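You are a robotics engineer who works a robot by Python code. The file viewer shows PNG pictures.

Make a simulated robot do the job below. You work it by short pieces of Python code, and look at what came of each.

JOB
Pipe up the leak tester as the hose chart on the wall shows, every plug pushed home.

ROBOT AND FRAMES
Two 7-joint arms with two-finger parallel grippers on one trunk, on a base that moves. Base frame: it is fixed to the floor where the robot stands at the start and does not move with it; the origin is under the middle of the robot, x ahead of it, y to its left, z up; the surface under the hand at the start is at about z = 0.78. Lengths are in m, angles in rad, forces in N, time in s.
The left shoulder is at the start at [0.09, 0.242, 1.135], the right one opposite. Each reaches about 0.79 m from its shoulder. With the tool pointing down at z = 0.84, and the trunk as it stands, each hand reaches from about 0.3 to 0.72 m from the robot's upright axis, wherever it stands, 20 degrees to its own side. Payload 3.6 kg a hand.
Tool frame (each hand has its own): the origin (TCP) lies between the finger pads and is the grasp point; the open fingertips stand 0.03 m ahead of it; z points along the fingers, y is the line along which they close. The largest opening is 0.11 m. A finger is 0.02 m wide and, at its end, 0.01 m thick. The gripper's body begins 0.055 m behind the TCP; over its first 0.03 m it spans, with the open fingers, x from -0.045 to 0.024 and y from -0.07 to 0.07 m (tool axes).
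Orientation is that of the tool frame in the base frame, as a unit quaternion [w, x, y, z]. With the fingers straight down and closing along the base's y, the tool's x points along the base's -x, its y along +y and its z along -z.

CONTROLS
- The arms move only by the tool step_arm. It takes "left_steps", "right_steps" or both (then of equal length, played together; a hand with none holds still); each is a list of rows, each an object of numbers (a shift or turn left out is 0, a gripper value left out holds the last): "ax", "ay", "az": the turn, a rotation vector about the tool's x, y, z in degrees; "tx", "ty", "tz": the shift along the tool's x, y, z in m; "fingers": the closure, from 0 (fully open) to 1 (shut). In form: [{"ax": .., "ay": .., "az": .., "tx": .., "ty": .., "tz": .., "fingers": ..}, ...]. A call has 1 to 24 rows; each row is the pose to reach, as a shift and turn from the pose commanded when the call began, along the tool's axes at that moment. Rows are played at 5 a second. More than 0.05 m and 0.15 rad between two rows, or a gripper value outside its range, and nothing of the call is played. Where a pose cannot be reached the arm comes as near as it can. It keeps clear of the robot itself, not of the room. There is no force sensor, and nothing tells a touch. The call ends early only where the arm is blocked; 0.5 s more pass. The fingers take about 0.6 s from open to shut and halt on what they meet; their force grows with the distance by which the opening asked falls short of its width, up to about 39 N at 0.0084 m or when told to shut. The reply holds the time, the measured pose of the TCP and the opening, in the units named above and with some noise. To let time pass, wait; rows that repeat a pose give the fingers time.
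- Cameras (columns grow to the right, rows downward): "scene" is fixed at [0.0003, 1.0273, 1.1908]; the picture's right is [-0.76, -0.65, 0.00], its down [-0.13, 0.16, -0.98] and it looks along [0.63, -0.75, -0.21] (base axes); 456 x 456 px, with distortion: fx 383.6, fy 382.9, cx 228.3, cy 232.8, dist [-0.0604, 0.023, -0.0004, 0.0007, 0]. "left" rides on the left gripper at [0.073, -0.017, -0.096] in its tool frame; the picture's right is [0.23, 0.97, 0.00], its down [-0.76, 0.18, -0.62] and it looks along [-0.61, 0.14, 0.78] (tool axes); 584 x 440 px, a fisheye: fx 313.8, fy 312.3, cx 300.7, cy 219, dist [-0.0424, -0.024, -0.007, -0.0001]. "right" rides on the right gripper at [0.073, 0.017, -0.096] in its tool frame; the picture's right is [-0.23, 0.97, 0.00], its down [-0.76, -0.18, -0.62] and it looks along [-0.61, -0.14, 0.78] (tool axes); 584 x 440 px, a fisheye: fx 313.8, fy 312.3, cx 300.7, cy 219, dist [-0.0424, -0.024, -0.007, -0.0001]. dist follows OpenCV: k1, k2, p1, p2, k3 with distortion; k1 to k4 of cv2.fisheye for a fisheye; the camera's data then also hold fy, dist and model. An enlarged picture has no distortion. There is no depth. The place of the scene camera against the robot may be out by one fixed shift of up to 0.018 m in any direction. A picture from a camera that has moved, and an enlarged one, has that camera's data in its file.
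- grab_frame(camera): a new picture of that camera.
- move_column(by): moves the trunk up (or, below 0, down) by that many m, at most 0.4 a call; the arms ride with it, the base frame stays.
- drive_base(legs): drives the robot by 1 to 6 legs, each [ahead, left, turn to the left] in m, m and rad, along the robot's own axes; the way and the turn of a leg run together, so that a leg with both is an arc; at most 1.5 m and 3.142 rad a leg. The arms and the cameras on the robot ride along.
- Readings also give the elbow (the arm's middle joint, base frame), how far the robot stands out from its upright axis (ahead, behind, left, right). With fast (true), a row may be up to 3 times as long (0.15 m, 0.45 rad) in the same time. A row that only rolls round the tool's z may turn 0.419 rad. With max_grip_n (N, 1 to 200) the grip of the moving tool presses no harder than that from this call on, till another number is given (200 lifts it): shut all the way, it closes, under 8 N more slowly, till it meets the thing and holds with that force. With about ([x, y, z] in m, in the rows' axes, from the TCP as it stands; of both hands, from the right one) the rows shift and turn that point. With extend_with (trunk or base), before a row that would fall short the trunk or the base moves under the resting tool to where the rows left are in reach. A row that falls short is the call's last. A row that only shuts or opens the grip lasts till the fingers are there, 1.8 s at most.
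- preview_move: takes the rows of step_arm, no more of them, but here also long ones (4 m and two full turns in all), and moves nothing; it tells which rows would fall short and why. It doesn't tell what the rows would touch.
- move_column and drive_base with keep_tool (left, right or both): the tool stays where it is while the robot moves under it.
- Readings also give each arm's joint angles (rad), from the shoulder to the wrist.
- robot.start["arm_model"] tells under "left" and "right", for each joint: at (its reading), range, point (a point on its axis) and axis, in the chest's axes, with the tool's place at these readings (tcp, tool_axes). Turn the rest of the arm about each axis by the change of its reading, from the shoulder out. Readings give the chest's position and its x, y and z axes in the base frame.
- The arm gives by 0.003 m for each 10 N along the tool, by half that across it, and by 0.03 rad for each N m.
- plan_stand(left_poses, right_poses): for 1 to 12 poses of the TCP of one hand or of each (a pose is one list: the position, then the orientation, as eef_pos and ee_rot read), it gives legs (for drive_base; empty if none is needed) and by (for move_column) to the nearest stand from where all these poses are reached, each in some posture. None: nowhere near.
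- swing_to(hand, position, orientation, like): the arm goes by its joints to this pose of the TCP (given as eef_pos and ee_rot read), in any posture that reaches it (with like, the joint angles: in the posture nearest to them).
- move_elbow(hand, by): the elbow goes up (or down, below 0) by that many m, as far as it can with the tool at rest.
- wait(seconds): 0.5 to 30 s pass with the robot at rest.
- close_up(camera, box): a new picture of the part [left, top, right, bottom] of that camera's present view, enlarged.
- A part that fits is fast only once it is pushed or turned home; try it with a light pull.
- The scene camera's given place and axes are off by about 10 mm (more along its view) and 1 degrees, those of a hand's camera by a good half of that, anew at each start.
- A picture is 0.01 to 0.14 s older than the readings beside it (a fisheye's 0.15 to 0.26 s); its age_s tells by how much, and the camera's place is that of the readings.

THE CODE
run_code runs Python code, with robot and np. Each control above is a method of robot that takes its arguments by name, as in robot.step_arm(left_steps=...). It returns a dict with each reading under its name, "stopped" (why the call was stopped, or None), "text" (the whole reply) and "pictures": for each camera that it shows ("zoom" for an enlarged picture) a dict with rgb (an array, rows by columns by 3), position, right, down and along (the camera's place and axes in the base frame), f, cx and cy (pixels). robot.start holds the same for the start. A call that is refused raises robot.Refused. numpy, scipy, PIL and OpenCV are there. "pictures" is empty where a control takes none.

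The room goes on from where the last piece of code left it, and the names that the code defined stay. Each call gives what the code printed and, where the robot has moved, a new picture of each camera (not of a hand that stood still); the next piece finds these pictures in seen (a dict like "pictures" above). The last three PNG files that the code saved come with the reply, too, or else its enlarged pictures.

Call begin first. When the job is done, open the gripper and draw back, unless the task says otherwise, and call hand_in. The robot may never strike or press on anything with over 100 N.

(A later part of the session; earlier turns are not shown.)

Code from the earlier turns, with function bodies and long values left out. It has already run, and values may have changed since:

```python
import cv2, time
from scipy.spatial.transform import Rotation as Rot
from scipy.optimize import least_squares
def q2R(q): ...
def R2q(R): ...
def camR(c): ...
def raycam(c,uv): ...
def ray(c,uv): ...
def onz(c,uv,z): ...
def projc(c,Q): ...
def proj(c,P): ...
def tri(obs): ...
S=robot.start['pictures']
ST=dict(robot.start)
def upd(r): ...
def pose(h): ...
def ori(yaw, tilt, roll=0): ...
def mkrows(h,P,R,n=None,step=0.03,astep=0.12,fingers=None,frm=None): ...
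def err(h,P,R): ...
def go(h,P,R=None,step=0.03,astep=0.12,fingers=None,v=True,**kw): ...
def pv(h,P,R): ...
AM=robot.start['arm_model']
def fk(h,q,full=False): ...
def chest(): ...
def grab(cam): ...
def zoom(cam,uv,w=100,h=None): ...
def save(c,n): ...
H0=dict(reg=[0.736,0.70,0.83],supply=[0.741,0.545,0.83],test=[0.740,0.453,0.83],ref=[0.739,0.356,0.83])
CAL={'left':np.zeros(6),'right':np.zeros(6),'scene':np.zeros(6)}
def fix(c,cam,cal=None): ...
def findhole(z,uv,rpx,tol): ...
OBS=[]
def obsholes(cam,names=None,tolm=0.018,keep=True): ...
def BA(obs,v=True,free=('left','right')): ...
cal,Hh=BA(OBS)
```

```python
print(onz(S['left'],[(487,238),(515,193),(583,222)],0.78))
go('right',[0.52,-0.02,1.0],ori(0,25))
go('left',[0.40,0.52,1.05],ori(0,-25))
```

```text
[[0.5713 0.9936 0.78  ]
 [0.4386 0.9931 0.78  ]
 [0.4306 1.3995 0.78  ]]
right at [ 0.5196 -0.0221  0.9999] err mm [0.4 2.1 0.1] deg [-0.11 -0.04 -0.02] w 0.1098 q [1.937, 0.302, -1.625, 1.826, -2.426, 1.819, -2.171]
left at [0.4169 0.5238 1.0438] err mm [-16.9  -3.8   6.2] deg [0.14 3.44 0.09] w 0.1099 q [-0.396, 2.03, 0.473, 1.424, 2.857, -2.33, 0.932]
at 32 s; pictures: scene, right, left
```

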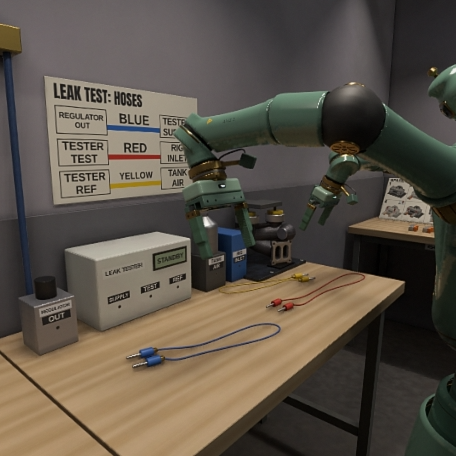

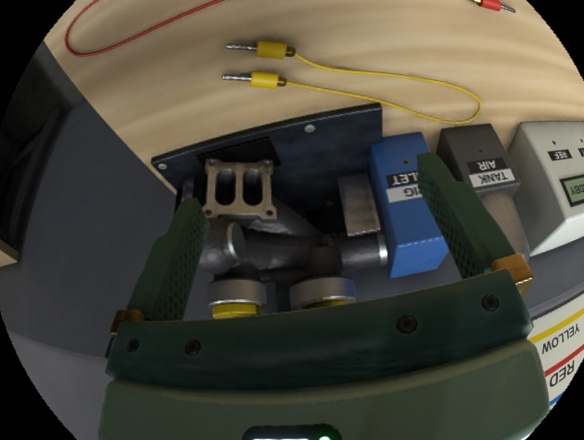

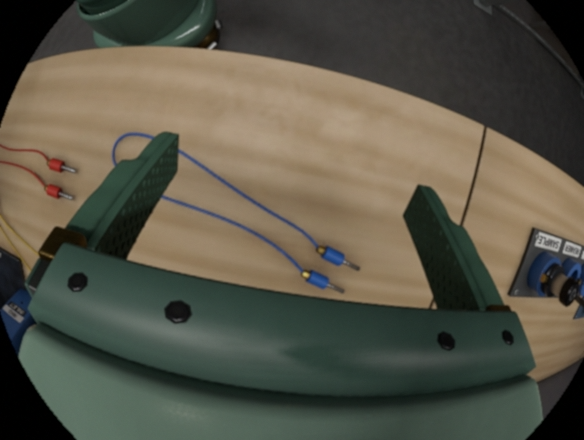

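```python
print(onz(seen['left'],[(478,5),(540,40),(580,85),(218,35),(95,40)],0.0))
z=zoom('left',(520,50),128);save(z,'z0')
def ik(h,P,R,q0,ch=None):
    cp,cR=ch or chest(); Pc=cR.T@(np.array(P)-cp); Rc=cR.T@R
    rg=np.array(AM[h]['range'])
    def f(q):
        p,r=fk(h,q); return np.r_[(p-Pc)*10,Rot.from_matrix(r@Rc.T).as_rotvec(),1e-3*(q-q0)]
    s=least_squares(f,np.clip(q0,rg[:,0]+1e-3,rg[:,1]-1e-3),bounds=(rg[:,0],rg[:,1]),max_nfev=60)
    return s.x,np.linalg.norm(s.fun[:6])
def margin(h,q):
    rg=np.array(AM[h]['range']); return np.minimum(q-rg[:,0],rg[:,1]-q).min()
def postures(h,P,R,dx=0,dy=0,dz=0,n=25,top=5):
    cp,cR=chest(); ch=(cp+[dx,dy,dz],cR); rg=np.array(AM[h]['range']); out=[]
    rs=np.random.RandomState(0)
    for i in range(n):
        q,e=ik(h,P,R,rs.uniform(rg[:,0],rg[:,1]),ch)
        if e<0.01: out.append((margin(h,q),q,ch[0]+cR@fk(h,q,True)[2][3]))
    out.sort(key=lambda a:-a[0])
    for m,q,el in out[:top]: print('  ',round(m,2),np.round(q,2),'elbow',np.round(el,2))
    if not out: print('   none')
    return out
for nm,P,o in [('pick blue',[0.56,0.58,0.81],(72,30)),('reg',[0.69,0.69,0.855],(0,30)),('supply',[0.70,0.55,0.855],(0,30))]:
    print(nm);postures('left',P,ori(*o),dy=0.35)
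```

```text
[[-0.5037  1.2907  0.    ]
 [-0.6014  1.8084  0.    ]
 [-0.5835  2.3604  0.    ]
 [ 0.0683  0.2174  0.    ]
 [ 0.0855 -0.3794  0.    ]]
pick blue
   0.34 [ 1.72  0.44 -2.01  1.5  -2.52  1.8  -1.28] elbow [0.38 0.7  1.1 ]
   0.31 [ 1.71  0.45 -1.99  1.5  -2.55  1.82 -1.29] elbow [0.38 0.7  1.1 ]
   0.22 [ 1.65  0.47 -1.89  1.5  -2.65  1.9  -1.35] elbow [0.38 0.71 1.09]
   0.2 [ 0.7  -0.2  -0.1   1.5   0.2  -2.37  2.07] elbow [0.26 0.53 0.88]
   0.17 [ 1.95  0.28 -2.4   1.5  -2.1   1.44 -1.05] elbow [0.39 0.66 1.16]
reg
   1.06 [ 1.18  0.66 -0.86  1.21  1.25 -1.42  0.78] elbow [0.32 0.77 1.  ]
   1.01 [ 1.12  0.61 -0.72  1.21  1.19 -1.48  0.75] elbow [0.32 0.76 0.99]
   0.96 [ 1.08  0.56 -0.59  1.21  1.13 -1.54  0.72] elbow [0.31 0.74 0.97]
   0.95 [ 1.07  0.55 -0.57  1.21  1.12 -1.55  0.71] elbow [0.31 0.74 0.97]
   0.95 [ 1.06  0.55 -0.56  1.21  1.12 -1.55  0.71] elbow [0.31 0.74 0.97]
supply
   0.73 [ 1.16  0.33 -0.76  1.2   1.02 -1.61  1.  ] elbow [0.35 0.68 0.97]
   0.73 [ 1.15  0.33 -0.75  1.2   1.02 -1.61  1.  ] elbow [0.35 0.67 0.97]
   0.64 [ 1.08  0.24 -0.56  1.2   0.9  -1.68  0.92] elbow [0.34 0.65 0.95]
   0.64 [ 1.08  0.24 -0.56  1.2   0.9  -1.68  0.92] elbow [0.34 0.65 0.95]
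   0.64 [ 1.08  0.23 -0.55  1.2   0.89 -1.69  0.92] elbow [0.34 0.65 0.95]
at 32 s; pictures: z0.png
```

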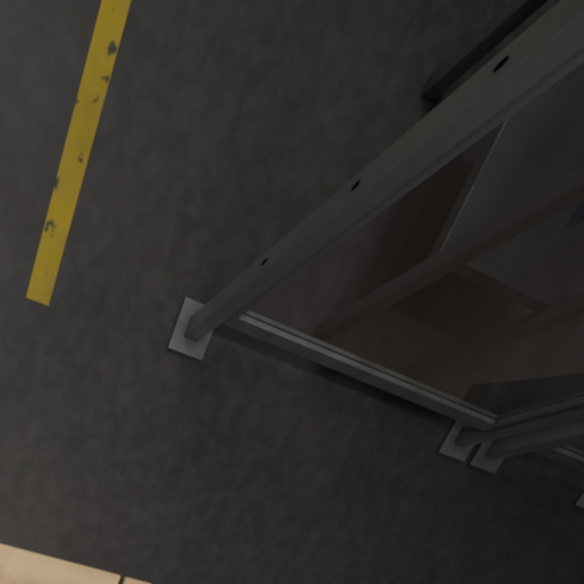

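```python
go('left',[0.50,0.36,1.02],ori(0,25))
r=upd(robot.drive_base(legs=[[0,0.33,0]]));print(r['text'])
pv('left',[0.56,0.58,0.81],ori(72,30));pv('left',[0.70,0.69,0.855],ori(0,30));pv('left',[0.71,0.55,0.855],ori(0,30))
```

```text
left at [0.4976 0.3591 1.0189] err mm [2.4 0.9 1.1] deg [-0.29 -0.04 -0.3 ] w 0.1099 q [-0.511, 1.911, 0.782, 2.089, 1.887, -1.388, 1.218]
time_s: 36.5
left_eef_pos: [0.4998, 0.6866, 1.0191]
left_ee_rot: [0.216, -0.002, 0.976, 0.003]
left_width: 0.1099
left_joint angles: [-0.51, 1.911, 0.782, 2.091, 1.887, -1.388, 1.22]
left_elbow: [0.1864, 0.855, 1.2123]
right_eef_pos: [0.5188, 0.3076, 1.0]
right_ee_rot: [0.215, 0.002, 0.977, 0.0]
right_width: 0.1098
right_joint angles: [1.936, 0.302, -1.62, 1.826, -2.429, 1.831, -2.178]
right_elbow: [0.3938, 0.0201, 1.1806]
trunk travel left (down, up): [-0.248, 0.515]
robot x, y, heading: [0.0026, 0.3308, -0.003]
stands out: [0.54, 0.27, 0.603, 0.36]
chest position: [0.0729, 0.3289, 1.1329]
chest axes: [[0.98, -0.0002, -0.199], [0.0003, 1.0, 0.0006], [0.199, -0.0007, 0.98]]
left hand would fall short: row 10, 11 (row 10: joint 1, 2 at its end (1 is at the shoulder); short by 0.024 m and 0.122 rad; another posture of the arm reaches the last pose; with extend_with the robot looks for a place from which the rows are in reach)
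every row is in reach
left hand would fall short: row 9, 10 (row 9: joint 1, 2 at its end (1 is at the shoulder); short by 0.023 m and 0.0 rad; another posture of the arm reaches the last pose; with extend_with the robot looks for a place from which the rows are in reach)
at 36 s; pictures: scene, right, left
```

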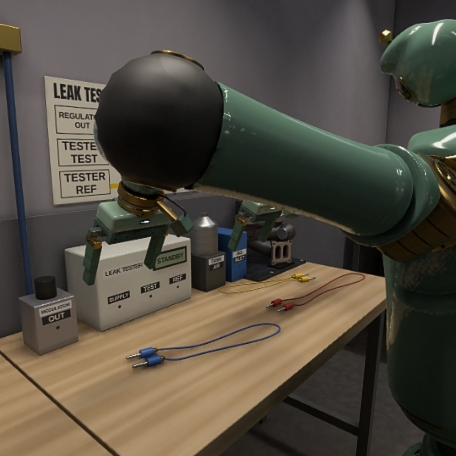

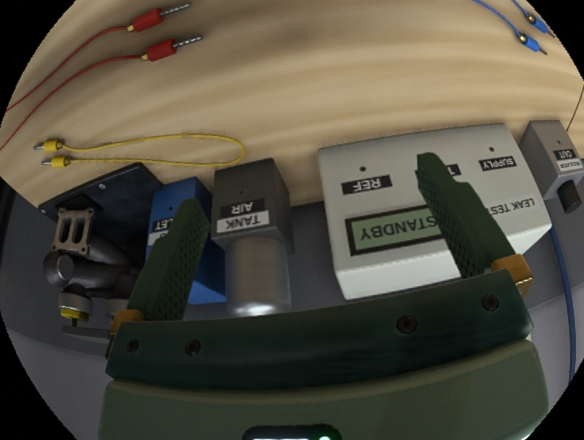

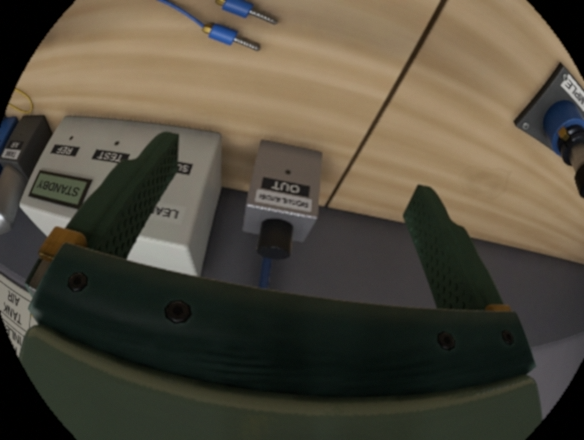

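```python
def fkJ(h,q):
    m=AM[h]; R=np.eye(3); t=np.zeros(3); pts=[];axs=[]
    for i in range(7):
        a=np.array(m['axis'][i]);a=a/np.linalg.norm(a); p=np.array(m['point'][i])
        pts.append(R@p+t);axs.append(R@a)
        th=q[i]-m['at'][i]; K=np.array([[0,-a[2],a[1]],[a[2],0,-a[0]],[-a[1],a[0],0]])
        Ri=np.eye(3)+np.sin(th)*K+(1-np.cos(th))*K@K
        t=R@(p-Ri@p)+t; R=R@Ri
    P=R@np.array(m['tcp'])+t; RR=R@np.array(m['tool_axes']).T
    J=np.array([np.r_[np.cross(a,P-p),a] for a,p in zip(axs,pts)]).T
    return P,RR,J,pts
def ik2(h,P,R,q,ch,it=25,ns=0.02):
    cp,cR=ch; Pc=cR.T@(np.array(P)-cp); Rc=cR.T@R; rg=np.array(AM[h]['range']); q=np.array(q,float)
    for k in range(it):
        p,r,J,pts=fkJ(h,q); e=np.r_[Pc-p,cv2.Rodrigues(Rc@r.T)[0].ravel()]
        Jp=J.T@np.linalg.inv(J@J.T+1e-4*np.eye(6)); dq=Jp@e
        g=np.exp(-(q-rg[:,0])/0.25)-np.exp(-(rg[:,1]-q)/0.25)
        if k<it-4: dq+=(np.eye(7)-Jp@J)@g*ns*5
        q=np.clip(q+dq*min(1,0.3/max(1e-9,abs(dq).max())),rg[:,0],rg[:,1])
    p,r,J,pts=fkJ(h,q)
    return q,np.linalg.norm(Pc-p)+0.1*np.linalg.norm(cv2.Rodrigues(Rc@r.T)[0]),cp+cR@pts[3]
def track(h,poses,q,ch):
    qs=[];mm=9;ez=9
    for (P0,Ra),(P1,Rb) in zip([poses[0]]+poses[:-1],poses):
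        rv=Rot.from_matrix(Rb@Ra.T).as_rotvec(); n=max(1,int(max(np.linalg.norm(np.array(P1)-P0)/0.04,np.linalg.norm(rv)/0.15)))
        for i in range(1,n+1):
            q,e,el=ik2(h,np.array(P0)+(np.array(P1)-P0)*i/n,Rot.from_rotvec(rv*i/n).as_matrix()@Ra,q,ch,it=10)
            if e>0.003: return -1,qs,0
            mm=min(mm,margin(h,q));ez=min(ez,el[2])
        qs.append(q)
    return mm,qs,ez
def search(h,poses,d=(0,0,0),n=20,top=3):
    cp,cR=chest(); ch=(cp+d,cR); rg=np.array(AM[h]['range']); rs=np.random.RandomState(1); out=[];seenq=[]
    for i in range(n):
        q,e,el=ik2(h,*poses[0],rs.uniform(rg[:,0],rg[:,1]),ch,it=70)
        if e>0.003 or any(abs(q-s).max()<0.3 for s in seenq): continue
        seenq.append(q); m,qs,ez=track(h,poses,q,ch)
        if m>=0: out.append((m,qs,ez))
    out.sort(key=lambda a:-a[0])
    for m,qs,ez in out[:top]:
        print('  margin',round(m,2),'elbow zmin',round(ez,2),[list(map(float,np.round(q,2))) for q in qs])
    if not out: print('  none')
    return out
seq=[([0.56,0.58,0.81],ori(72,30)),([0.69,0.69,0.855],ori(0,30)),([0.70,0.55,0.855],ori(0,30))]
for h,dy in [('left',-0.1),('left',0),('left',0.1),('right',0.15),('right',0.3)]:
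    print(h,dy);search(h,seq,(0,dy,0),n=30)
```

```text
left -0.1
  margin 0.48 elbow zmin 0.87 [[0.68, 0.08, -0.03, 1.57, 0.45, -2.35, 1.96], [1.07, 0.58, -0.27, 0.96, 1.11, -1.51, 0.3], [1.04, 0.42, -0.4, 1.18, 0.99, -1.63, 0.67]]
  margin 0.38 elbow zmin 0.89 [[0.73, 0.35, -0.33, 1.57, 0.91, -2.49, 2.36], [1.13, 0.68, -0.53, 0.96, 1.26, -1.4, 0.35], [1.11, 0.53, -0.65, 1.18, 1.13, -1.53, 0.75]]
  margin 0.24 elbow zmin 0.87 [[0.71, -0.16, 0.24, 1.57, 0.0, -2.11, 1.59], [1.05, 0.45, 0.0, 0.96, 0.92, -1.6, 0.21], [0.99, 0.26, -0.13, 1.18, 0.82, -1.72, 0.55]]
left 0
  margin 0.33 elbow zmin 0.87 [[0.71, -0.03, -0.23, 1.54, 0.55, -2.53, 2.29], [1.04, 0.56, -0.5, 1.2, 1.12, -1.56, 0.65], [1.1, 0.33, -0.64, 1.22, 0.99, -1.65, 0.94]]
  margin 0.22 elbow zmin 0.87 [[0.69, -0.19, -0.05, 1.54, 0.19, -2.35, 2.0], [0.99, 0.46, -0.3, 1.2, 1.01, -1.65, 0.58], [1.04, 0.24, -0.46, 1.22, 0.88, -1.71, 0.86]]
  margin 0.21 elbow zmin 1.11 [[1.77, 0.49, -2.08, 1.54, -2.47, 1.73, -1.24], [1.77, 0.77, -1.97, 1.2, -1.94, 0.86, -2.8], [1.78, 0.51, -1.98, 1.22, -2.11, 0.96, -2.47]]
left 0.1
  margin 0.42 elbow zmin 1.11 [[1.74, 0.22, -2.05, 1.39, -2.41, 1.81, -1.2], [1.79, 0.61, -1.99, 1.29, -2.11, 0.94, -2.5], [1.76, 0.28, -1.96, 1.13, -2.18, 1.05, -2.36]]
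  margin 0.17 elbow zmin 0.89 [[0.75, -0.23, -0.31, 1.39, 0.42, -2.54, 2.42], [1.07, 0.43, -0.62, 1.29, 1.05, -1.64, 0.9], [1.17, 0.15, -0.77, 1.13, 0.92, -1.66, 1.1]]
right 0.15
  none
right 0.3
  margin 0.09 elbow zmin 1.01 [[1.33, 0.5, -1.42, 1.51, 1.65, -1.15, 0.01], [1.52, -0.31, -1.44, 0.46, 1.24, -1.29, 1.26], [1.49, 0.19, -1.43, 1.04, 1.27, -1.38, 1.33]]
  margin 0.07 elbow zmin 1.08 [[1.84, 0.39, -2.19, 1.51, 2.02, -0.55, -0.2], [1.65, -0.33, -1.94, 0.46, 1.69, -1.15, 1.27], [1.72, 0.17, -1.89, 1.04, 1.52, -1.12, 1.38]]
  margin 0.02 elbow zmin 0.88 [[0.74, 0.02, -0.36, 1.51, 1.29, -2.02, -0.08], [1.37, -0.38, -0.78, 0.46, 0.63, -1.4, 1.14], [1.19, 0.04, -0.76, 1.04, 0.84, -1.65, 1.12]]
at 36 s; pictures: none, as the robot has not moved
```

```python
go('left',[0.45,0.70,1.12],ori(0,25))
go('right',[0.48,0.20,1.05],ori(0,25))
q,e,el=ik2('left',[0.47,0.68,1.10],ori(40,25),[1.74,0.5,-2.05,1.39,-2.41,1.81,-1.6],chest(),it=60);print(q,e,el)
try:
    r=upd(robot.swing_to(hand='left',position=[0.47,0.68,1.10],orientation=R2q(ori(40,25)),like=[float(a) for a in q]));print(r['text'])
except robot.Refused as ex: print(ex)
```

```text
left at [0.4496 0.6998 1.1183] err mm [0.4 0.2 1.7] deg [0.11 0.07 0.02] w 0.1099 q [-0.213, 1.819, 0.846, 2.119, 2.253, -1.773, 1.278]
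right at [0.4802 0.1999 1.0493] err mm [-0.2  0.1  0.7] deg [-0.14 -0.18  0.09] w 0.1098 q [2.04, 0.67, -1.564, 2.138, -2.335, 1.895, -2.281]
[ 2.4255  1.1323 -1.8693  2.0869 -2.3593  2.1263 -2.2987] 3.7238012298709097e-16 [0.2186 0.8417 1.224 ]
time_s: 45.2
left_eef_pos: [0.4706, 0.6797, 1.1012]
left_ee_rot: [0.203, -0.334, 0.917, 0.075]
left_width: 0.1099
left_joint angles: [-0.063, 2.292, 0.482, 2.084, -1.805, 1.539, -2.068]
left_elbow: [0.1749, 0.7959, 1.3244]
right_eef_pos: [0.48, 0.1989, 1.0507]
right_ee_rot: [0.216, 0.001, 0.976, 0.001]
right_width: 0.1098
right_joint angles: [2.108, 0.67, -1.576, 2.138, -2.286, 1.89, -2.276]
right_elbow: [0.3419, -0.083, 1.2089]
trunk travel left (down, up): [-0.248, 0.515]
robot x, y, heading: [0.0026, 0.3304, -0.003]
stands out: [0.528, 0.27, 0.545, 0.473]
chest position: [0.0755, 0.3292, 1.1237]
chest axes: [[0.978, -0.0002, -0.2084], [0.0003, 1.0, 0.0004], [0.2084, -0.0004, 0.978]]
at 45 s; pictures: scene, right, left
```

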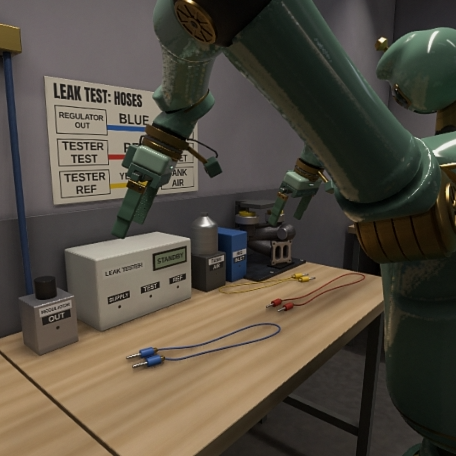

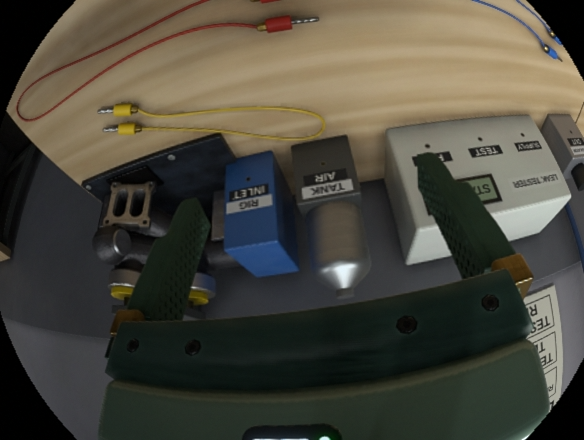

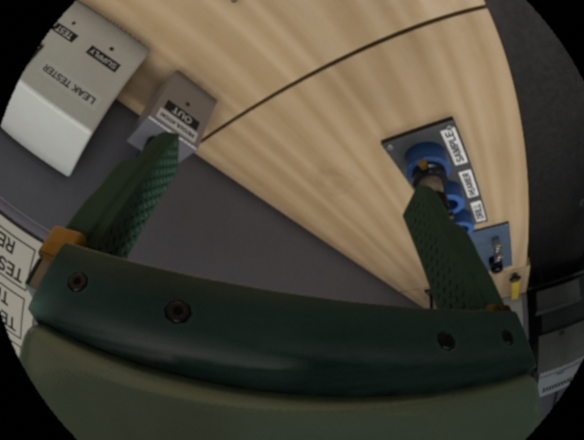

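```python
P=[0.55,0.60,1.05]
q,e,el=ik2('left',P,ori(40,25),[1.74,0.5,-1.8,1.39,-2.41,1.81,-1.6],chest(),it=12,ns=0.005);print(q,e,el)
try:
    r=upd(robot.swing_to(hand='left',position=P,orientation=R2q(ori(40,25)),like=[float(a) for a in q]));print(r['text'])
except robot.Refused as ex: print(ex)
```

```text
[ 2.2409  0.806  -1.8401  1.8528 -2.3262  1.9654 -2.09  ] 1.3206704001701902e-16 [0.3097 0.7762 1.2182]
time_s: 49.6
left_eef_pos: [0.5507, 0.5993, 1.0492]
left_ee_rot: [0.204, -0.334, 0.917, 0.077]
left_width: 0.1099
left_joint angles: [2.232, 0.799, -1.848, 1.852, -2.327, 1.957, -2.079]
left_elbow: [0.3106, 0.7774, 1.2224]
right_eef_pos: [0.4805, 0.1998, 1.0499]
right_ee_rot: [0.215, 0.001, 0.977, 0.0]
right_width: 0.1098
right_joint angles: [2.086, 0.67, -1.573, 2.138, -2.302, 1.89, -2.276]
right_elbow: [0.3426, -0.0835, 1.2062]
trunk travel left (down, up): [-0.238, 0.525]
robot x, y, heading: [0.0026, 0.3304, -0.003]
stands out: [0.609, 0.27, 0.517, 0.472]
chest position: [0.0745, 0.3295, 1.1299]
chest axes: [[0.9787, -0.0002, -0.2053], [0.0002, 1.0, -0.0002], [0.2053, 0.0001, 0.9787]]
at 50 s; pictures: scene, left
```

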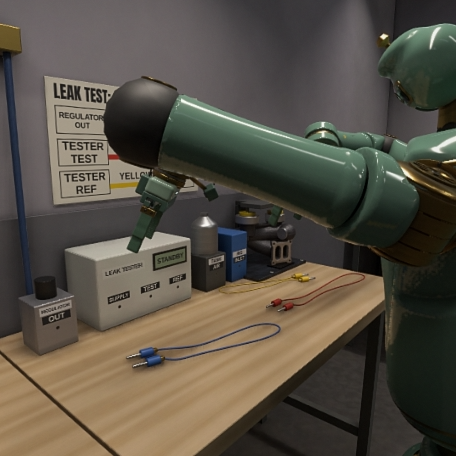

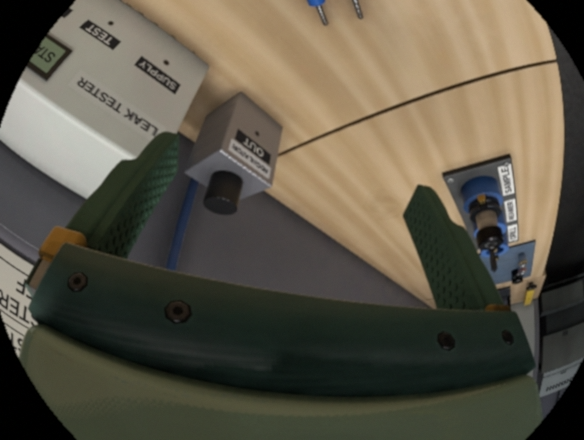

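```python
r=upd(robot.drive_base(legs=[[0,0.10,0]]));print(r['robot x, y, heading'])
MN={}
for h in('left','right'):
    oo=[o for o in OBS if o['cam']==h]
    Rm=Rot.from_matrix([o['tcp'][1].T@camR(o['c']) for o in oo]).mean().as_matrix()
    MN[h]=(Rm,np.array([0.073,-0.017 if h=='left' else 0.017,-0.096])); print(Rm.T)
CAL={'left':np.zeros(6),'right':np.zeros(6),'scene':np.zeros(6)}
H0.update(reg=np.array([0.725,0.695,0.835]),supply=np.array([0.738,0.547,0.83]),test=np.array([0.738,0.453,0.83]),ref=np.array([0.738,0.358,0.83]),tank=np.array([0.735,0.199,0.83]),rig=np.array([0.735,0.087,0.83]))
LP=[([0.62,0.68,0.89],(0,30,0)),([0.64,0.62,0.89],(45,30,0)),([0.63,0.60,0.91],(15,35,20)),([0.60,0.66,0.90],(-15,40,0)),([0.66,0.63,0.93],(10,15,-15)),([0.52,0.62,0.92],(20,35,0)),([0.64,0.58,0.88],(0,35,0))]
RP=[([0.58,0.36,0.90],(30,35,0)),([0.62,0.30,0.90],(60,35,0)),([0.63,0.30,0.89],(0,35,0)),([0.62,0.25,0.92],(-25,30,0)),([0.64,0.30,0.95],(10,20,-20)),([0.52,0.28,0.92],(15,35,20)),([0.64,0.20,0.88],(0,35,0))]
for (PL,oL),(PR,oR) in list(zip(LP,RP))[:4]:
    go('left',PL,ori(*oL));go('right',PR,ori(*oR));upd(robot.wait(seconds=0.7))
    obsholes('left');obsholes('right')
```

```text
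[0.0009, 0.4304, -0.003]
[[ 0.2282  0.9736  0.0024]
 [-0.7607  0.1799 -0.6237]
 [-0.6077  0.1405  0.7817]]
[[-0.2271  0.9739  0.0007]
 [-0.7614 -0.1771 -0.6236]
 [-0.6072 -0.1421  0.7818]]
left at [0.6202 0.6806 0.8902] err mm [-0.2 -0.6 -0.2] deg [-0.36 -0.09  0.02] w 0.1099 q [1.819, 0.819, -1.85, 1.714, -2.386, 1.213, -2.398]
right at [0.579  0.3584 0.9004] err mm [ 1.   1.6 -0.4] deg [0.16 0.08 0.18] w 0.1098 q [1.686, 0.571, -1.677, 1.824, -2.485, 1.197, -2.564]
left {'reg': array([83., 20.]), 'test': array([-35., -14.])}
right {'supply': array([35., 20.]), 'test': array([41., 24.]), 'ref': array([50., 25.]), 'tank': array([33., 19.])}
left at [0.6389 0.6201 0.8901] err mm [ 1.1 -0.1 -0.1] deg [ 0.07  0.15 -0.01] w 0.1099 q [1.824, 0.403, -1.876, 1.396, -2.519, 1.712, -1.794]
right at [0.6041 0.3231 0.8988] err mm [ 15.9 -23.1   1.2] deg [-0.22  0.   11.51] w 0.1098 q [2.11, 0.522, -2.272, 1.67, -1.588, 0.497, -3.016]
Traceback (most recent call last):
  File "code16", line 14, in <module>
    obsholes('left');obsholes('right')
    ~~~~~~~~^^^^^^^^
  File "code6", line 33, in obsholes
    b=findhole(z,proj(zf,P),0.0036*z['f']/Q[2],tolm*z['f']/Q[2])
  File "code6", line 12, in findhole
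    bg=cv2.morphologyEx(g,cv2.MORPH_CLOSE,cv2.getStructuringElement(cv2.MORPH_ELLIPSE,(k,k)))
                                          ~~~~~~~~~~~~~~~~~~~~~~~~~^^^^^^^^^^^^^^^^^^^^^^^^^
cv2.error: OpenCV(4.12.0) /io/opencv/modules/imgproc/src/filterengine.hpp:367: error: (-215:Assertion failed) anchor.inside(Rect(0, 0, ksize.width, ksize.height)) in function 'normalizeAnchor'
at 61 s; pictures: scene, right, left, 145_zoom.png, 146_zoom.png, 147_zoom.png
```

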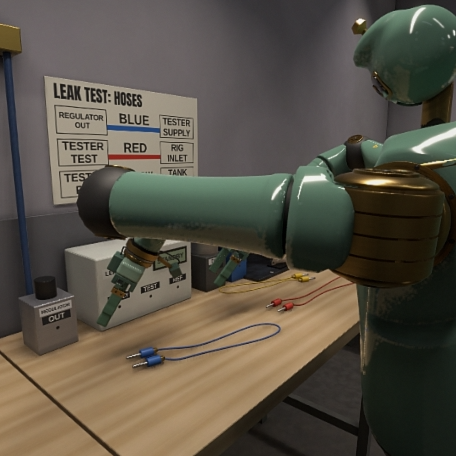

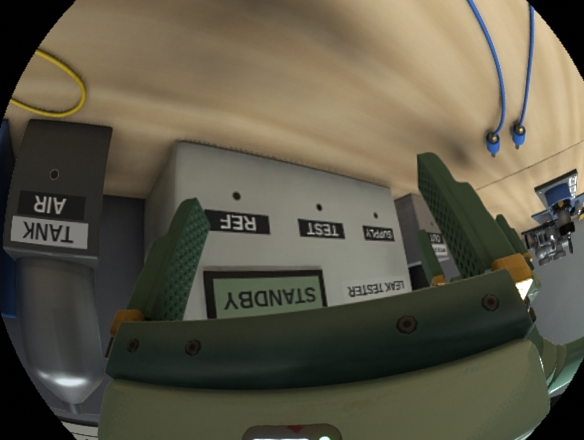

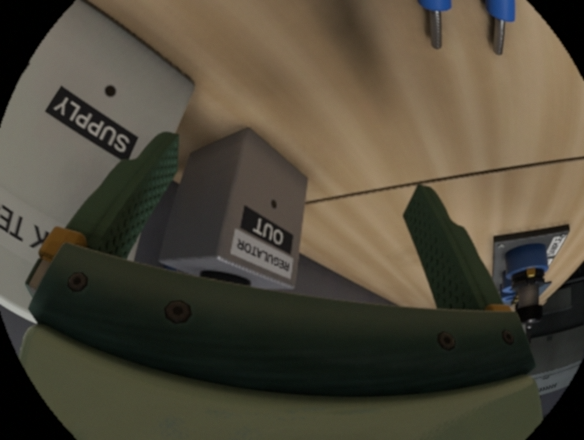

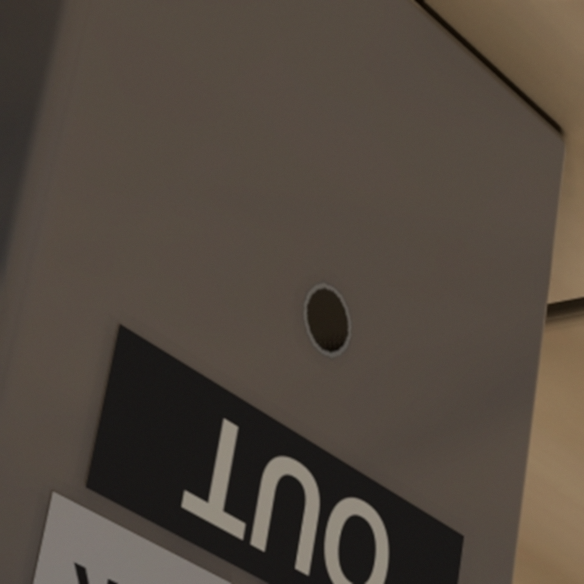

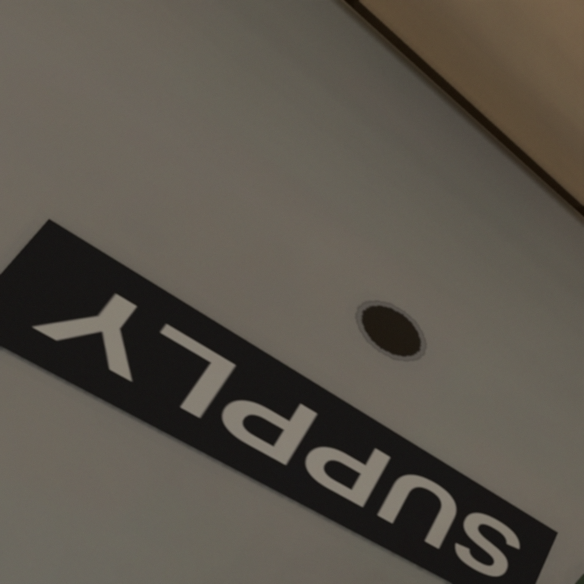

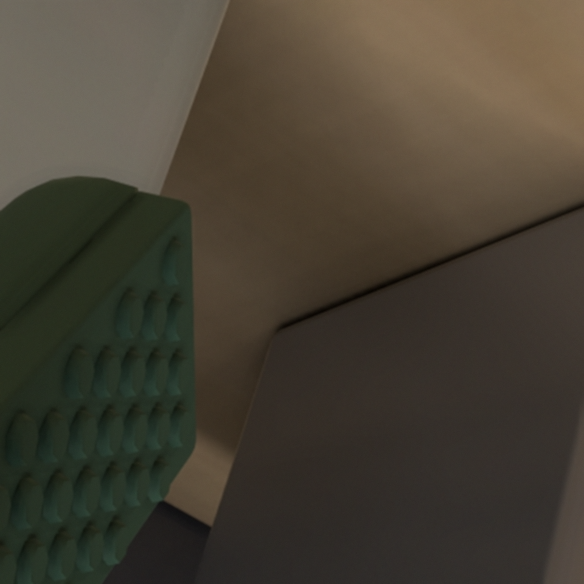

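```python
for (PL,oL),(PR,oR) in list(zip(LP,RP))[4:]:
    go('left',PL,ori(*oL));go('right',PR,ori(*oR));upd(robot.wait(seconds=0.7))
    obsholes('left');obsholes('right')
```

```text
left at [0.6577 0.6291 0.929 ] err mm [2.3 0.9 1. ] deg [ 0.49 -0.15 -0.54] w 0.1099 q [1.77, 0.637, -1.609, 1.335, -1.99, 1.367, -2.602]
right at [0.6401 0.3014 0.9521] err mm [-0.1 -1.4 -2.1] deg [0.14 0.14 0.19] w 0.1098 q [2.255, 0.141, -2.337, 1.396, -1.815, 1.274, -2.573]
left {'reg': array([63., 65.]), 'supply': array([ 16., -26.]), 'test': array([-12., -30.]), 'ref': array([-10., -15.])}
right {'test': array([12., 15.]), 'ref': array([22., 21.]), 'tank': array([22., 32.]), 'rig': array([11., 20.])}
left at [0.52   0.6206 0.9214] err mm [ 0.  -0.6 -1.4] deg [-0.08  0.46  0.07] w 0.1099 q [1.955, 0.717, -1.922, 2.161, -2.749, 1.763, -1.799]
right at [0.52   0.2817 0.9183] err mm [ 0.  -1.7  1.7] deg [-0.16  0.08  0.08] w 0.1098 q [2.084, 0.883, -2.133, 2.15, -2.318, 0.74, -1.92]
left {'reg': array([37., 27.]), 'test': array([-18.,  -7.])}
right {'reg': array([-13.,  15.]), 'supply': array([15.,  8.]), 'test': array([19., 11.]), 'ref': array([25., 12.]), 'rig': array([14., 12.])}
left at [0.641  0.5807 0.8778] err mm [-1.  -0.7  2.2] deg [-0.11 -0.2  -0.03] w 0.1099 q [1.78, 0.555, -1.845, 1.628, -2.55, 1.258, -2.175]
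right at [0.6408 0.2009 0.8812] err mm [-0.8 -0.9 -1.2] deg [0.07 0.06 0.14] w 0.1098 q [2.047, 0.644, -2.231, 1.679, -2.332, 0.922, -2.033]
left {'supply': array([ 13., -18.]), 'ref': array([-34., -16.])}
right {'ref': array([16., 22.]), 'tank': array([25., 53.])}
at 74 s; pictures: scene, right, left, 185_zoom.png, 186_zoom.png, 187_zoom.png
```

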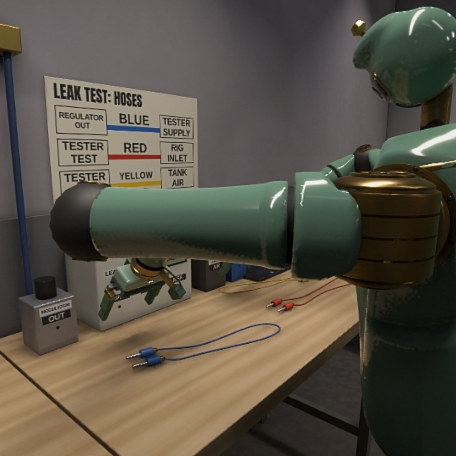

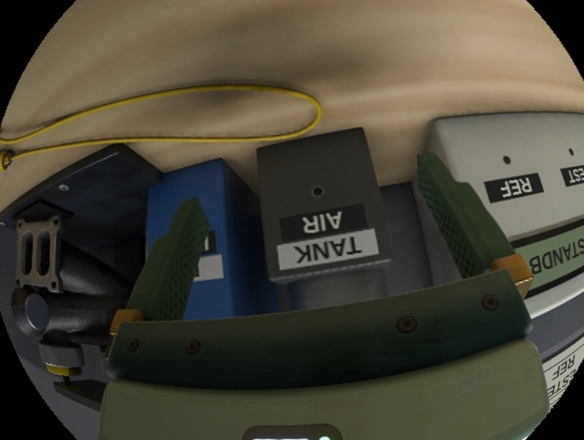

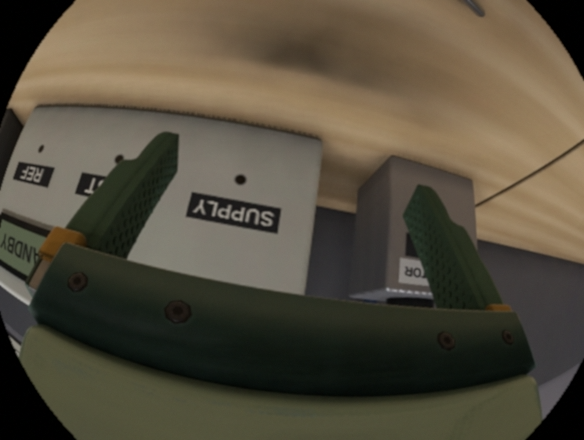

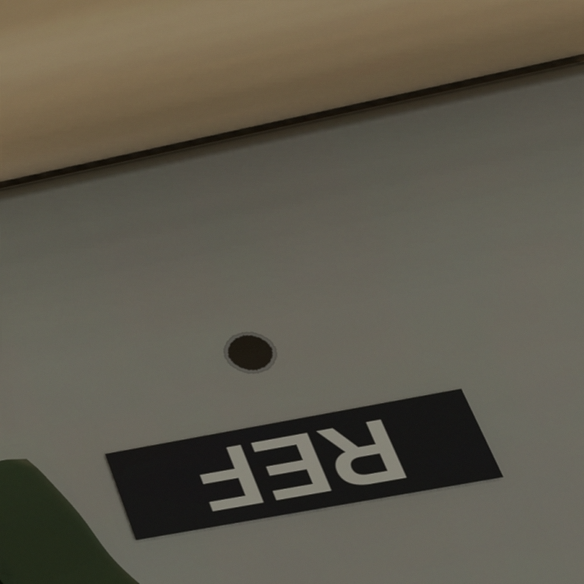

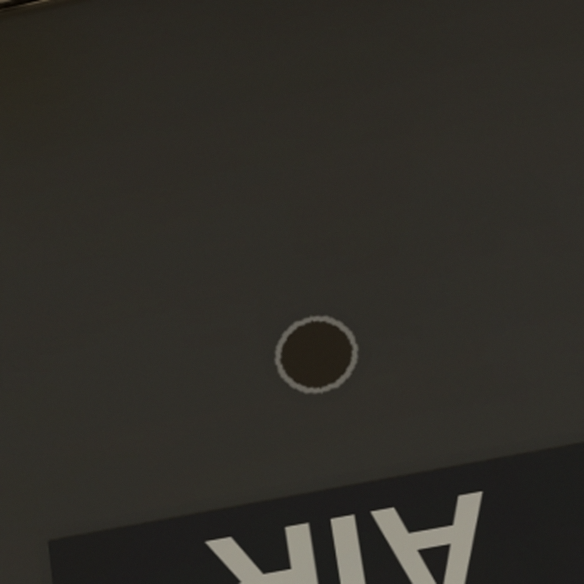

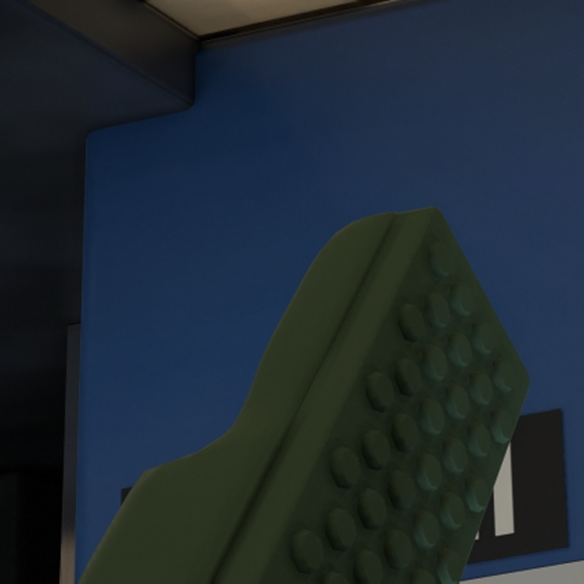

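```python
def campose(h,tcp,cal=None):
    x=CAL[h] if cal is None else cal; Rm,tm=MN[h]; p,R=tcp
    return p+R@(tm+x[3:]), R@Rm@Rot.from_rotvec(x[:3]).as_matrix()
def fusedtcp(h,c,tcp):
    p,R=tcp; Rm,tm=MN[h]; R2=camR(c)@Rm.T
    Rf=Rot.from_matrix([R,R2]).mean(weights=[0.6,0.4]).as_matrix()
    return 0.8*p+0.2*(np.array(c['position'])-Rf@tm),Rf
def fix(c,cam,tcp=None):
    if cam=='scene': return c
    d=dict(c); t=fusedtcp(cam,c,tcp or pose(cam)); d['tcp']=t
    d['position'],R=campose(cam,t); d['right'],d['down'],d['along']=R.T
    return d
def BA(obs,v=True):
    names=sorted({o['n'] for o in obs}); views=sorted({(o['cam'],tuple(o['tcp'][0])) for o in obs})
    nb=12+3*len(names)
    T=[fusedtcp(o['cam'],o['c'],o['tcp']) for o in obs]; D=[raycam(o['c'],o['uv']) for o in obs]
    vi=[views.index((o['cam'],tuple(o['tcp'][0]))) for o in obs]
    def res(x,pri=True):
        r=[]
        for o,t,d,j in zip(obs,T,D,vi):
            k=0 if o['cam']=='left' else 6; dv=x[nb+6*j:nb+6*j+6]; i=12+3*names.index(o['n'])
            p,R=campose(o['cam'],(t[0]+dv[:3],cv2.Rodrigues(dv[3:])[0]@t[1]),x[k:k+6]); Q=(x[i:i+3]-p)@R
            r+=list((Q-d*np.linalg.norm(Q))*1000/0.12)
        if pri:
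            for k in(0,6): r+=list(x[k:k+3]/0.010)+list(x[k+3:k+6]/0.005)
            dv=x[nb:].reshape(-1,6); r+=list((dv/[.0005,.0005,.0005,.001,.001,.001]).ravel())
        return np.array(r)
    x0=np.r_[CAL['left'],CAL['right'],np.concatenate([H0[n] for n in names]),np.zeros(6*len(views))]
    s=least_squares(res,x0,loss='soft_l1',f_scale=2,x_scale=0.001,max_nfev=25)
    x=s.x; sd=np.sqrt(np.diag(np.linalg.pinv(s.jac.T@s.jac)))
    cal={'left':x[:6],'right':x[6:12]};Hh={n:x[12+3*i:15+3*i] for i,n in enumerate(names)}
    if v:
        e=res(x,False).reshape(-1,3)*0.12
        print('rms mm',np.sqrt((e**2).sum(1).mean()),'max',np.linalg.norm(e,axis=1).max(),'pose rms',x[nb:].reshape(-1,6).std(0)*1000)
        for i,k in enumerate(('left','right')): print(k,np.degrees(cal[k][:3]),cal[k][3:]*1000,'sd',np.degrees(sd[6*i:6*i+3]),sd[6*i+3:6*i+6]*1000)
        for i,n in enumerate(names): print(n,Hh[n],sd[12+3*i:15+3*i]*1000)
    return cal,Hh
def obsholes(cam,names=None,tolm=0.012,keep=True):
    c=grab(cam); out={}
    for n in names or H0:
        P=np.array(H0[n]); cf=fix(c,cam); uv=proj(cf,P)
        if not(40<uv[0]<544 and 30<uv[1]<300) or (P-cf['position'])@cf['along']<0.03: continue
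        z=zoom(cam,uv,80); zf=fix(z,cam); Q=(P-zf['position'])@camR(zf)
        b=findhole(z,proj(zf,P),0.0036*z['f']/Q[2],tolm*z['f']/Q[2])
        if b:
            o=dict(cam=cam,n=n,c={k:v for k,v in z.items() if k!='rgb'},uv=np.array(b[1]),ell=b[2],t=ST['time_s'],tcp=pose(cam))
            out[n]=o
            if keep: OBS.append(o)
    print(cam,{n:np.round(o['uv']-proj(fix(o['c'],cam),H0[n])) for n,o in out.items()})
    return out
cal,Hh=BA(OBS);CAL.update(cal);H0.update(Hh)
```

```text
rms mm 0.08659643439784868 max 0.22251341810876066 pose rms [0.6612 0.6282 0.8949 1.4405 0.2627 0.5699]
left [ 0.4876  0.1322 -0.1381] [-6.0543 -0.2362  5.5163] sd [0.1338 0.112  0.0966] [0.8669 0.8111 0.9297]
right [0.1333 0.2137 0.0525] [ 7.8926 -3.0878 -2.3489] sd [0.1072 0.0979 0.0911] [0.8755 0.7501 0.8336]
ref [0.7326 0.359  0.8309] [0.7511 0.7506 0.8162]
reg [0.7323 0.7038 0.8315] [0.9579 0.8089 0.9171]
rig [0.7329 0.0845 0.8304] [1.0059 0.9183 0.9551]
supply [0.7321 0.5487 0.8312] [0.7778 0.7268 0.8202]
tank [0.7327 0.1987 0.8307] [0.8227 0.8026 0.8699]
test [0.7323 0.4539 0.8311] [0.7269 0.7349 0.8014]
at 74 s; pictures: none, as the robot has not moved
```

```python
def view(cam,P,size=0.10):
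    # enlarged, calibrated picture around the 3D point P
    if cam=='scene': cf=S['scene']
    else:
        p,R=campose(cam,pose(cam)); cf=dict(S[cam]); cf['position']=p; cf['right'],cf['down'],cf['along']=R.T
    uv=proj(cf,P); d=np.linalg.norm(np.array(P)-cf['position']); w=int(np.clip(size/d*cf['f'],50,330))
    return fix(zoom(cam,uv,w),cam)
def settle(): return upd(robot.wait(seconds=0.6))
go('right',[0.52,0.20,0.98],ori(0,30))
go('left',[0.54,0.60,0.88],ori(0,5));settle()
V1=view('left',[0.553,0.612,0.79],0.11);save(V1,'z0')
go('left',[0.55,0.57,0.87],ori(72,20));settle()
V2=view('left',[0.553,0.612,0.79],0.10);save(V2,'z1')
```

```text
right at [0.5195 0.1988 0.9808] err mm [ 0.5  1.2 -0.8] deg [-0.19 -0.09 -0.17] w 0.1098 q [2.417, 0.871, -2.234, 2.178, -2.208, 1.244, -2.128]
left at [0.5393 0.6005 0.8795] err mm [ 0.7 -0.5  0.5] deg [0.34 0.27 0.01] w 0.1099 q [1.874, 0.644, -1.85, 1.731, -2.063, 1.532, -2.496]
left at [0.5502 0.5681 0.8727] err mm [-0.2  1.9 -2.7] deg [-0.29 -0.03  0.24] w 0.1099 q [1.833, 0.358, -1.859, 1.555, -2.361, 1.92, -1.297]
at 81 s; pictures: scene, right, left, z0.png, z1.png
```

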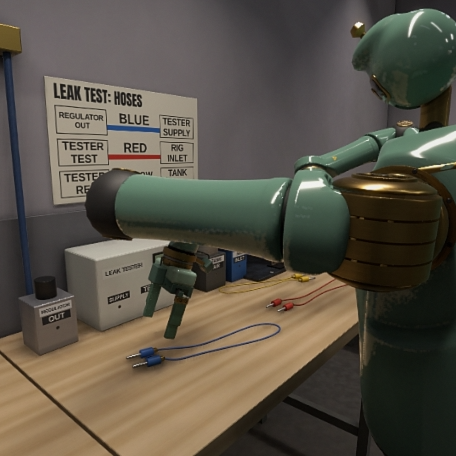

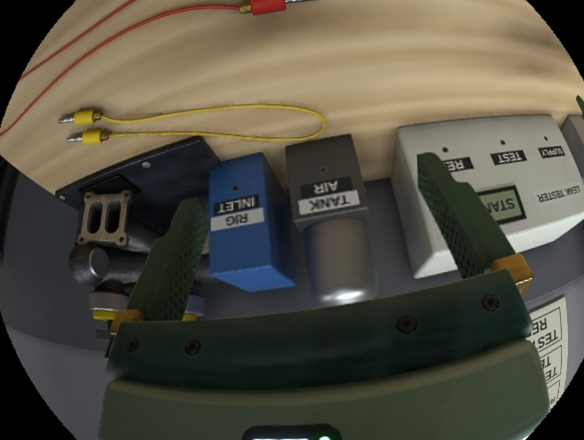

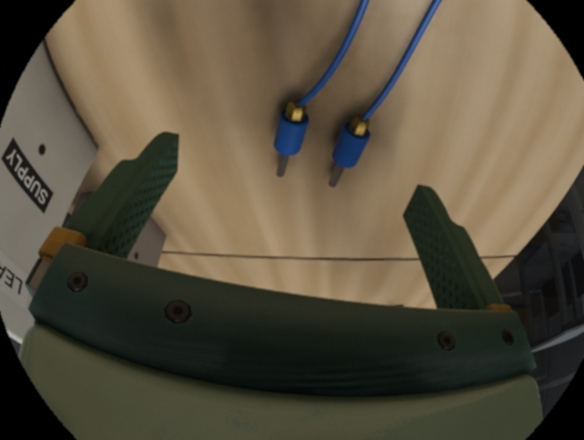

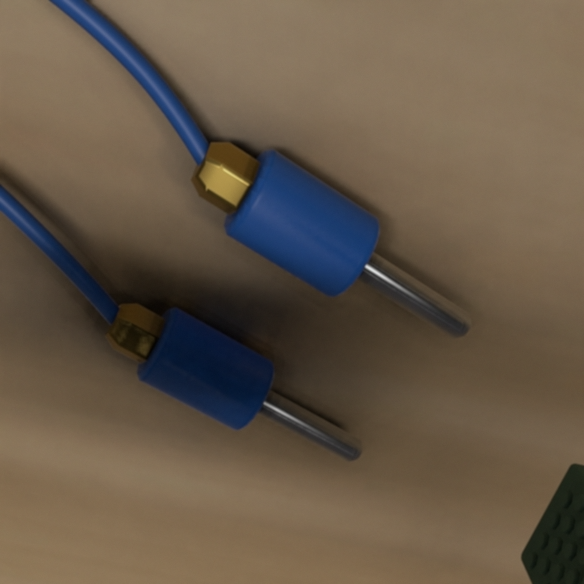

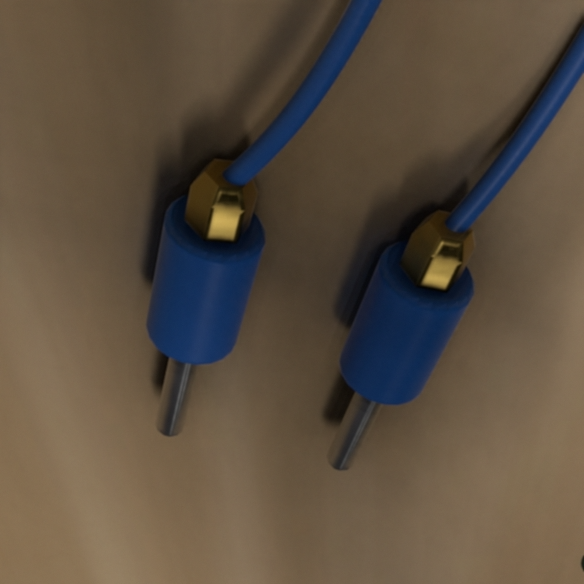

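```python
from scipy.ndimage import map_coordinates
SH=np.array([0.009,0.025,0.003,0.025]) # barrel radius, length, pin radius, length
def axis(yaw,pit): return np.array([np.cos(yaw)*np.cos(pit),np.sin(yaw)*np.cos(pit),np.sin(pit)])
def parts(x,sh):
    o=x[:3];a=axis(x[3],x[4]); u=np.cross([0,0,1.],a);u/=np.linalg.norm(u);w=np.cross(a,u)
    t=np.linspace(0,2*np.pi,48,endpoint=False); ring=np.outer(np.cos(t),u)+np.outer(np.sin(t),w)
    rb,Lb,rp,Lp=sh; e=0.001
    prof={'barrel':[(0,rb-e),(-0.3*e,rb-.3*e),(-e,rb),(-Lb+e,rb),(-Lb+.3*e,rb-.3*e),(-Lb,rb-e)],'pin':[(0,rp),(Lp-0.001,rp),(Lp,rp-0.001)],'nut':[(-Lb,0.008),(-Lb-0.011,0.008)]}
    return {k:np.vstack([o+s*a+r*ring for s,r in v]) for k,v in prof.items()}
def hulls(c,x,sh):
    out={}
    for k,P in parts(x,sh).items():
        uv=proj(c,P); idx=cv2.convexHull(uv.astype(np.float32),returnPoints=False).ravel(); out[k]=(idx,uv[idx])
    return out
def inside(h,p,m=0): return cv2.pointPolygonTest(h.astype(np.float32),(float(p[0]),float(p[1])),True)>-m
def lab(c):
    if 'lab' not in c:
        f=np.log(cv2.GaussianBlur(c['rgb'].astype(np.float32),(0,0),1.2)+8); m=f.mean(2,keepdims=True)
        c['lab']=np.concatenate([m,(f-m)],2)
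    return c['lab']
def edges(c,x,sh,rng,use):
    Hs=hulls(c,x,sh); L=lab(c); out=[]; Hh,W=L.shape[:2]
    for k in use:
        idx,uv=Hs[k]; cen=uv.mean(0); acc=0
        for i in range(len(idx)):
            j=(i+1)%len(idx); d=uv[j]-uv[i]; l=np.linalg.norm(d)
            if l<1e-6: continue
            n=np.array([d[1],-d[0]])/l
            if n@(uv[i]-cen)<0: n=-n
            while acc<l:
                s=acc/l; acc+=5; p=uv[i]+s*d
                if not(rng<p[0]<W-rng and rng<p[1]<Hh-rng): continue
                if any(inside(Hs[o][1],p,4) for o in Hs if o!=k): continue
                if c.get('mask') is not None and c['mask'][int(p[1]),int(p[0])]: continue
                t=np.arange(-rng-1,rng+1.01,0.5); tg=d/l
                prof=0
                for off in(-2,0,2):
                    pts=p+np.outer(t,n)+off*tg
                    prof=prof+np.stack([map_coordinates(L[...,ch],[pts[:,1],pts[:,0]],order=1) for ch in range(4)],1)/3
                g=(prof[4:]-prof[:-4])*([0.15,1,1,1] if k=='barrel' else [0.6,2,2,2]); g=np.linalg.norm(g,axis=1); tt=t[2:-2]
                m=np.argmax(g*np.exp(-0.5*(tt/(rng*0.9))**2))
                if g[m]>0.04 and 0<m<len(g)-1: out.append((k,idx[i],idx[j],s,n,p+tt[m]*n,min(1,g[m]/0.12)))
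            acc-=l
    return out
def fitplug(views,x0,shape=False,rngs=(14,9,6,4,4),use=('barrel','pin'),prior=None,v=True):
    x=np.r_[x0,SH].astype(float)
    for rng in rngs:
        E=[edges(c,x[:5],x[5:],rng,use) for c in views]
        def res(y):
            y=y if shape else np.r_[y,SH]; Pp=parts(y[:5],y[5:]); r=[]
            for c,e in zip(views,E):
                U={k:proj(c,Pp[k]) for k in use}
                r+=[w*(n@(U[k][i]*(1-s)+U[k][j]*s-q)) for k,i,j,s,n,q,w in e]
            r+=list((y[:5]-x0)/[.01,.01,.01,.3,.3])
            if prior: r+=list(prior(y))
            return np.array(r)
        s=least_squares(res,x if shape else x[:5],loss='cauchy',f_scale=max(1.0,rng/4),x_scale=([.001]*3+[.02]*2+[.001]*4)[:9 if shape else 5],max_nfev=20)
        x=s.x if shape else np.r_[s.x,SH]
    if v: print('front',x[:3],'yaw,pitch',np.degrees(x[3:5]).round(2),'tip',x[:3]+x[8]*axis(*x[3:5]),'shape',x[5:]*1000 if shape else '','n',[len(e) for e in E],'med px',np.median(abs(s.fun)).round(2))
    return x if shape else x[:5]
def overlay(c,xs,name=None,pts=()):
    im=c['rgb'].copy()
    if im.mean()<80: im=(255*(im/255.)**0.7).astype(np.uint8)
    for x in xs:
        for k,(i,uv) in hulls(c,x[:5],x[5:] if len(x)>5 else SH).items():
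            if k!='nut': cv2.polylines(im,[np.round(uv*16).astype(np.int32)],True,(0,255,0),1,cv2.LINE_AA,4)
    for P in pts:
        u=proj(c,P); cv2.drawMarker(im,(int(round(u[0])),int(round(u[1]))),(255,0,255),cv2.MARKER_CROSS,12,1)
    if name: save(im,name)
    return im
def init2(tip,back):
    a=tip-back; a/=np.linalg.norm(a); return np.r_[tip-SH[3]*a,np.arctan2(a[1],a[0]),np.arcsin(a[2])]
tA=tri([(V1,(358,452)),(V2,(169,428))]);bA=tri([(V1,(114,322)),(V2,(232,178))]);print(tA,bA)
tB=tri([(V1,(465,328)),(V2,(340,462))]);bB=tri([(V1,(203,162)),(V2,(453,227))]);print(tB,bB)
xA=fitplug([V1,V2],init2(tA[0],bA[0]),shape=True);xB=fitplug([V1,V2],init2(tB[0],bB[0]),shape=True)
overlay(V1,[xA,xB],'z0');overlay(V2,[xA,xB],'z1');
```

```text
(array([0.5792, 0.6389, 0.7911]), [array([0.4, 4.2]), array([ 3.5, -3.1])]) (array([0.5589, 0.5768, 0.7919]), [array([0.7, 3.2]), array([ 3.3, -2.7])])
(array([0.5425, 0.6501, 0.7917]), [array([0.5, 4.9]), array([ 3.7, -2.9])]) (array([0.5227, 0.5885, 0.7912]), [array([1.1, 4.6]), array([ 4.3, -2.9])])
front [0.5718 0.6141 0.7893] yaw,pitch [72.12  4.39] tip [0.5797 0.6386 0.7913] shape [ 8.7844 25.53    1.4034 25.8709] n [80, 90] med px 0.5
front [0.5348 0.6253 0.7901] yaw,pitch [71.88  4.21] tip [0.5427 0.6495 0.792 ] shape [ 8.7819 23.2532  1.3939 25.5573] n [84, 84] med px 0.49
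at 81 s; pictures: z0.png, z1.png
```

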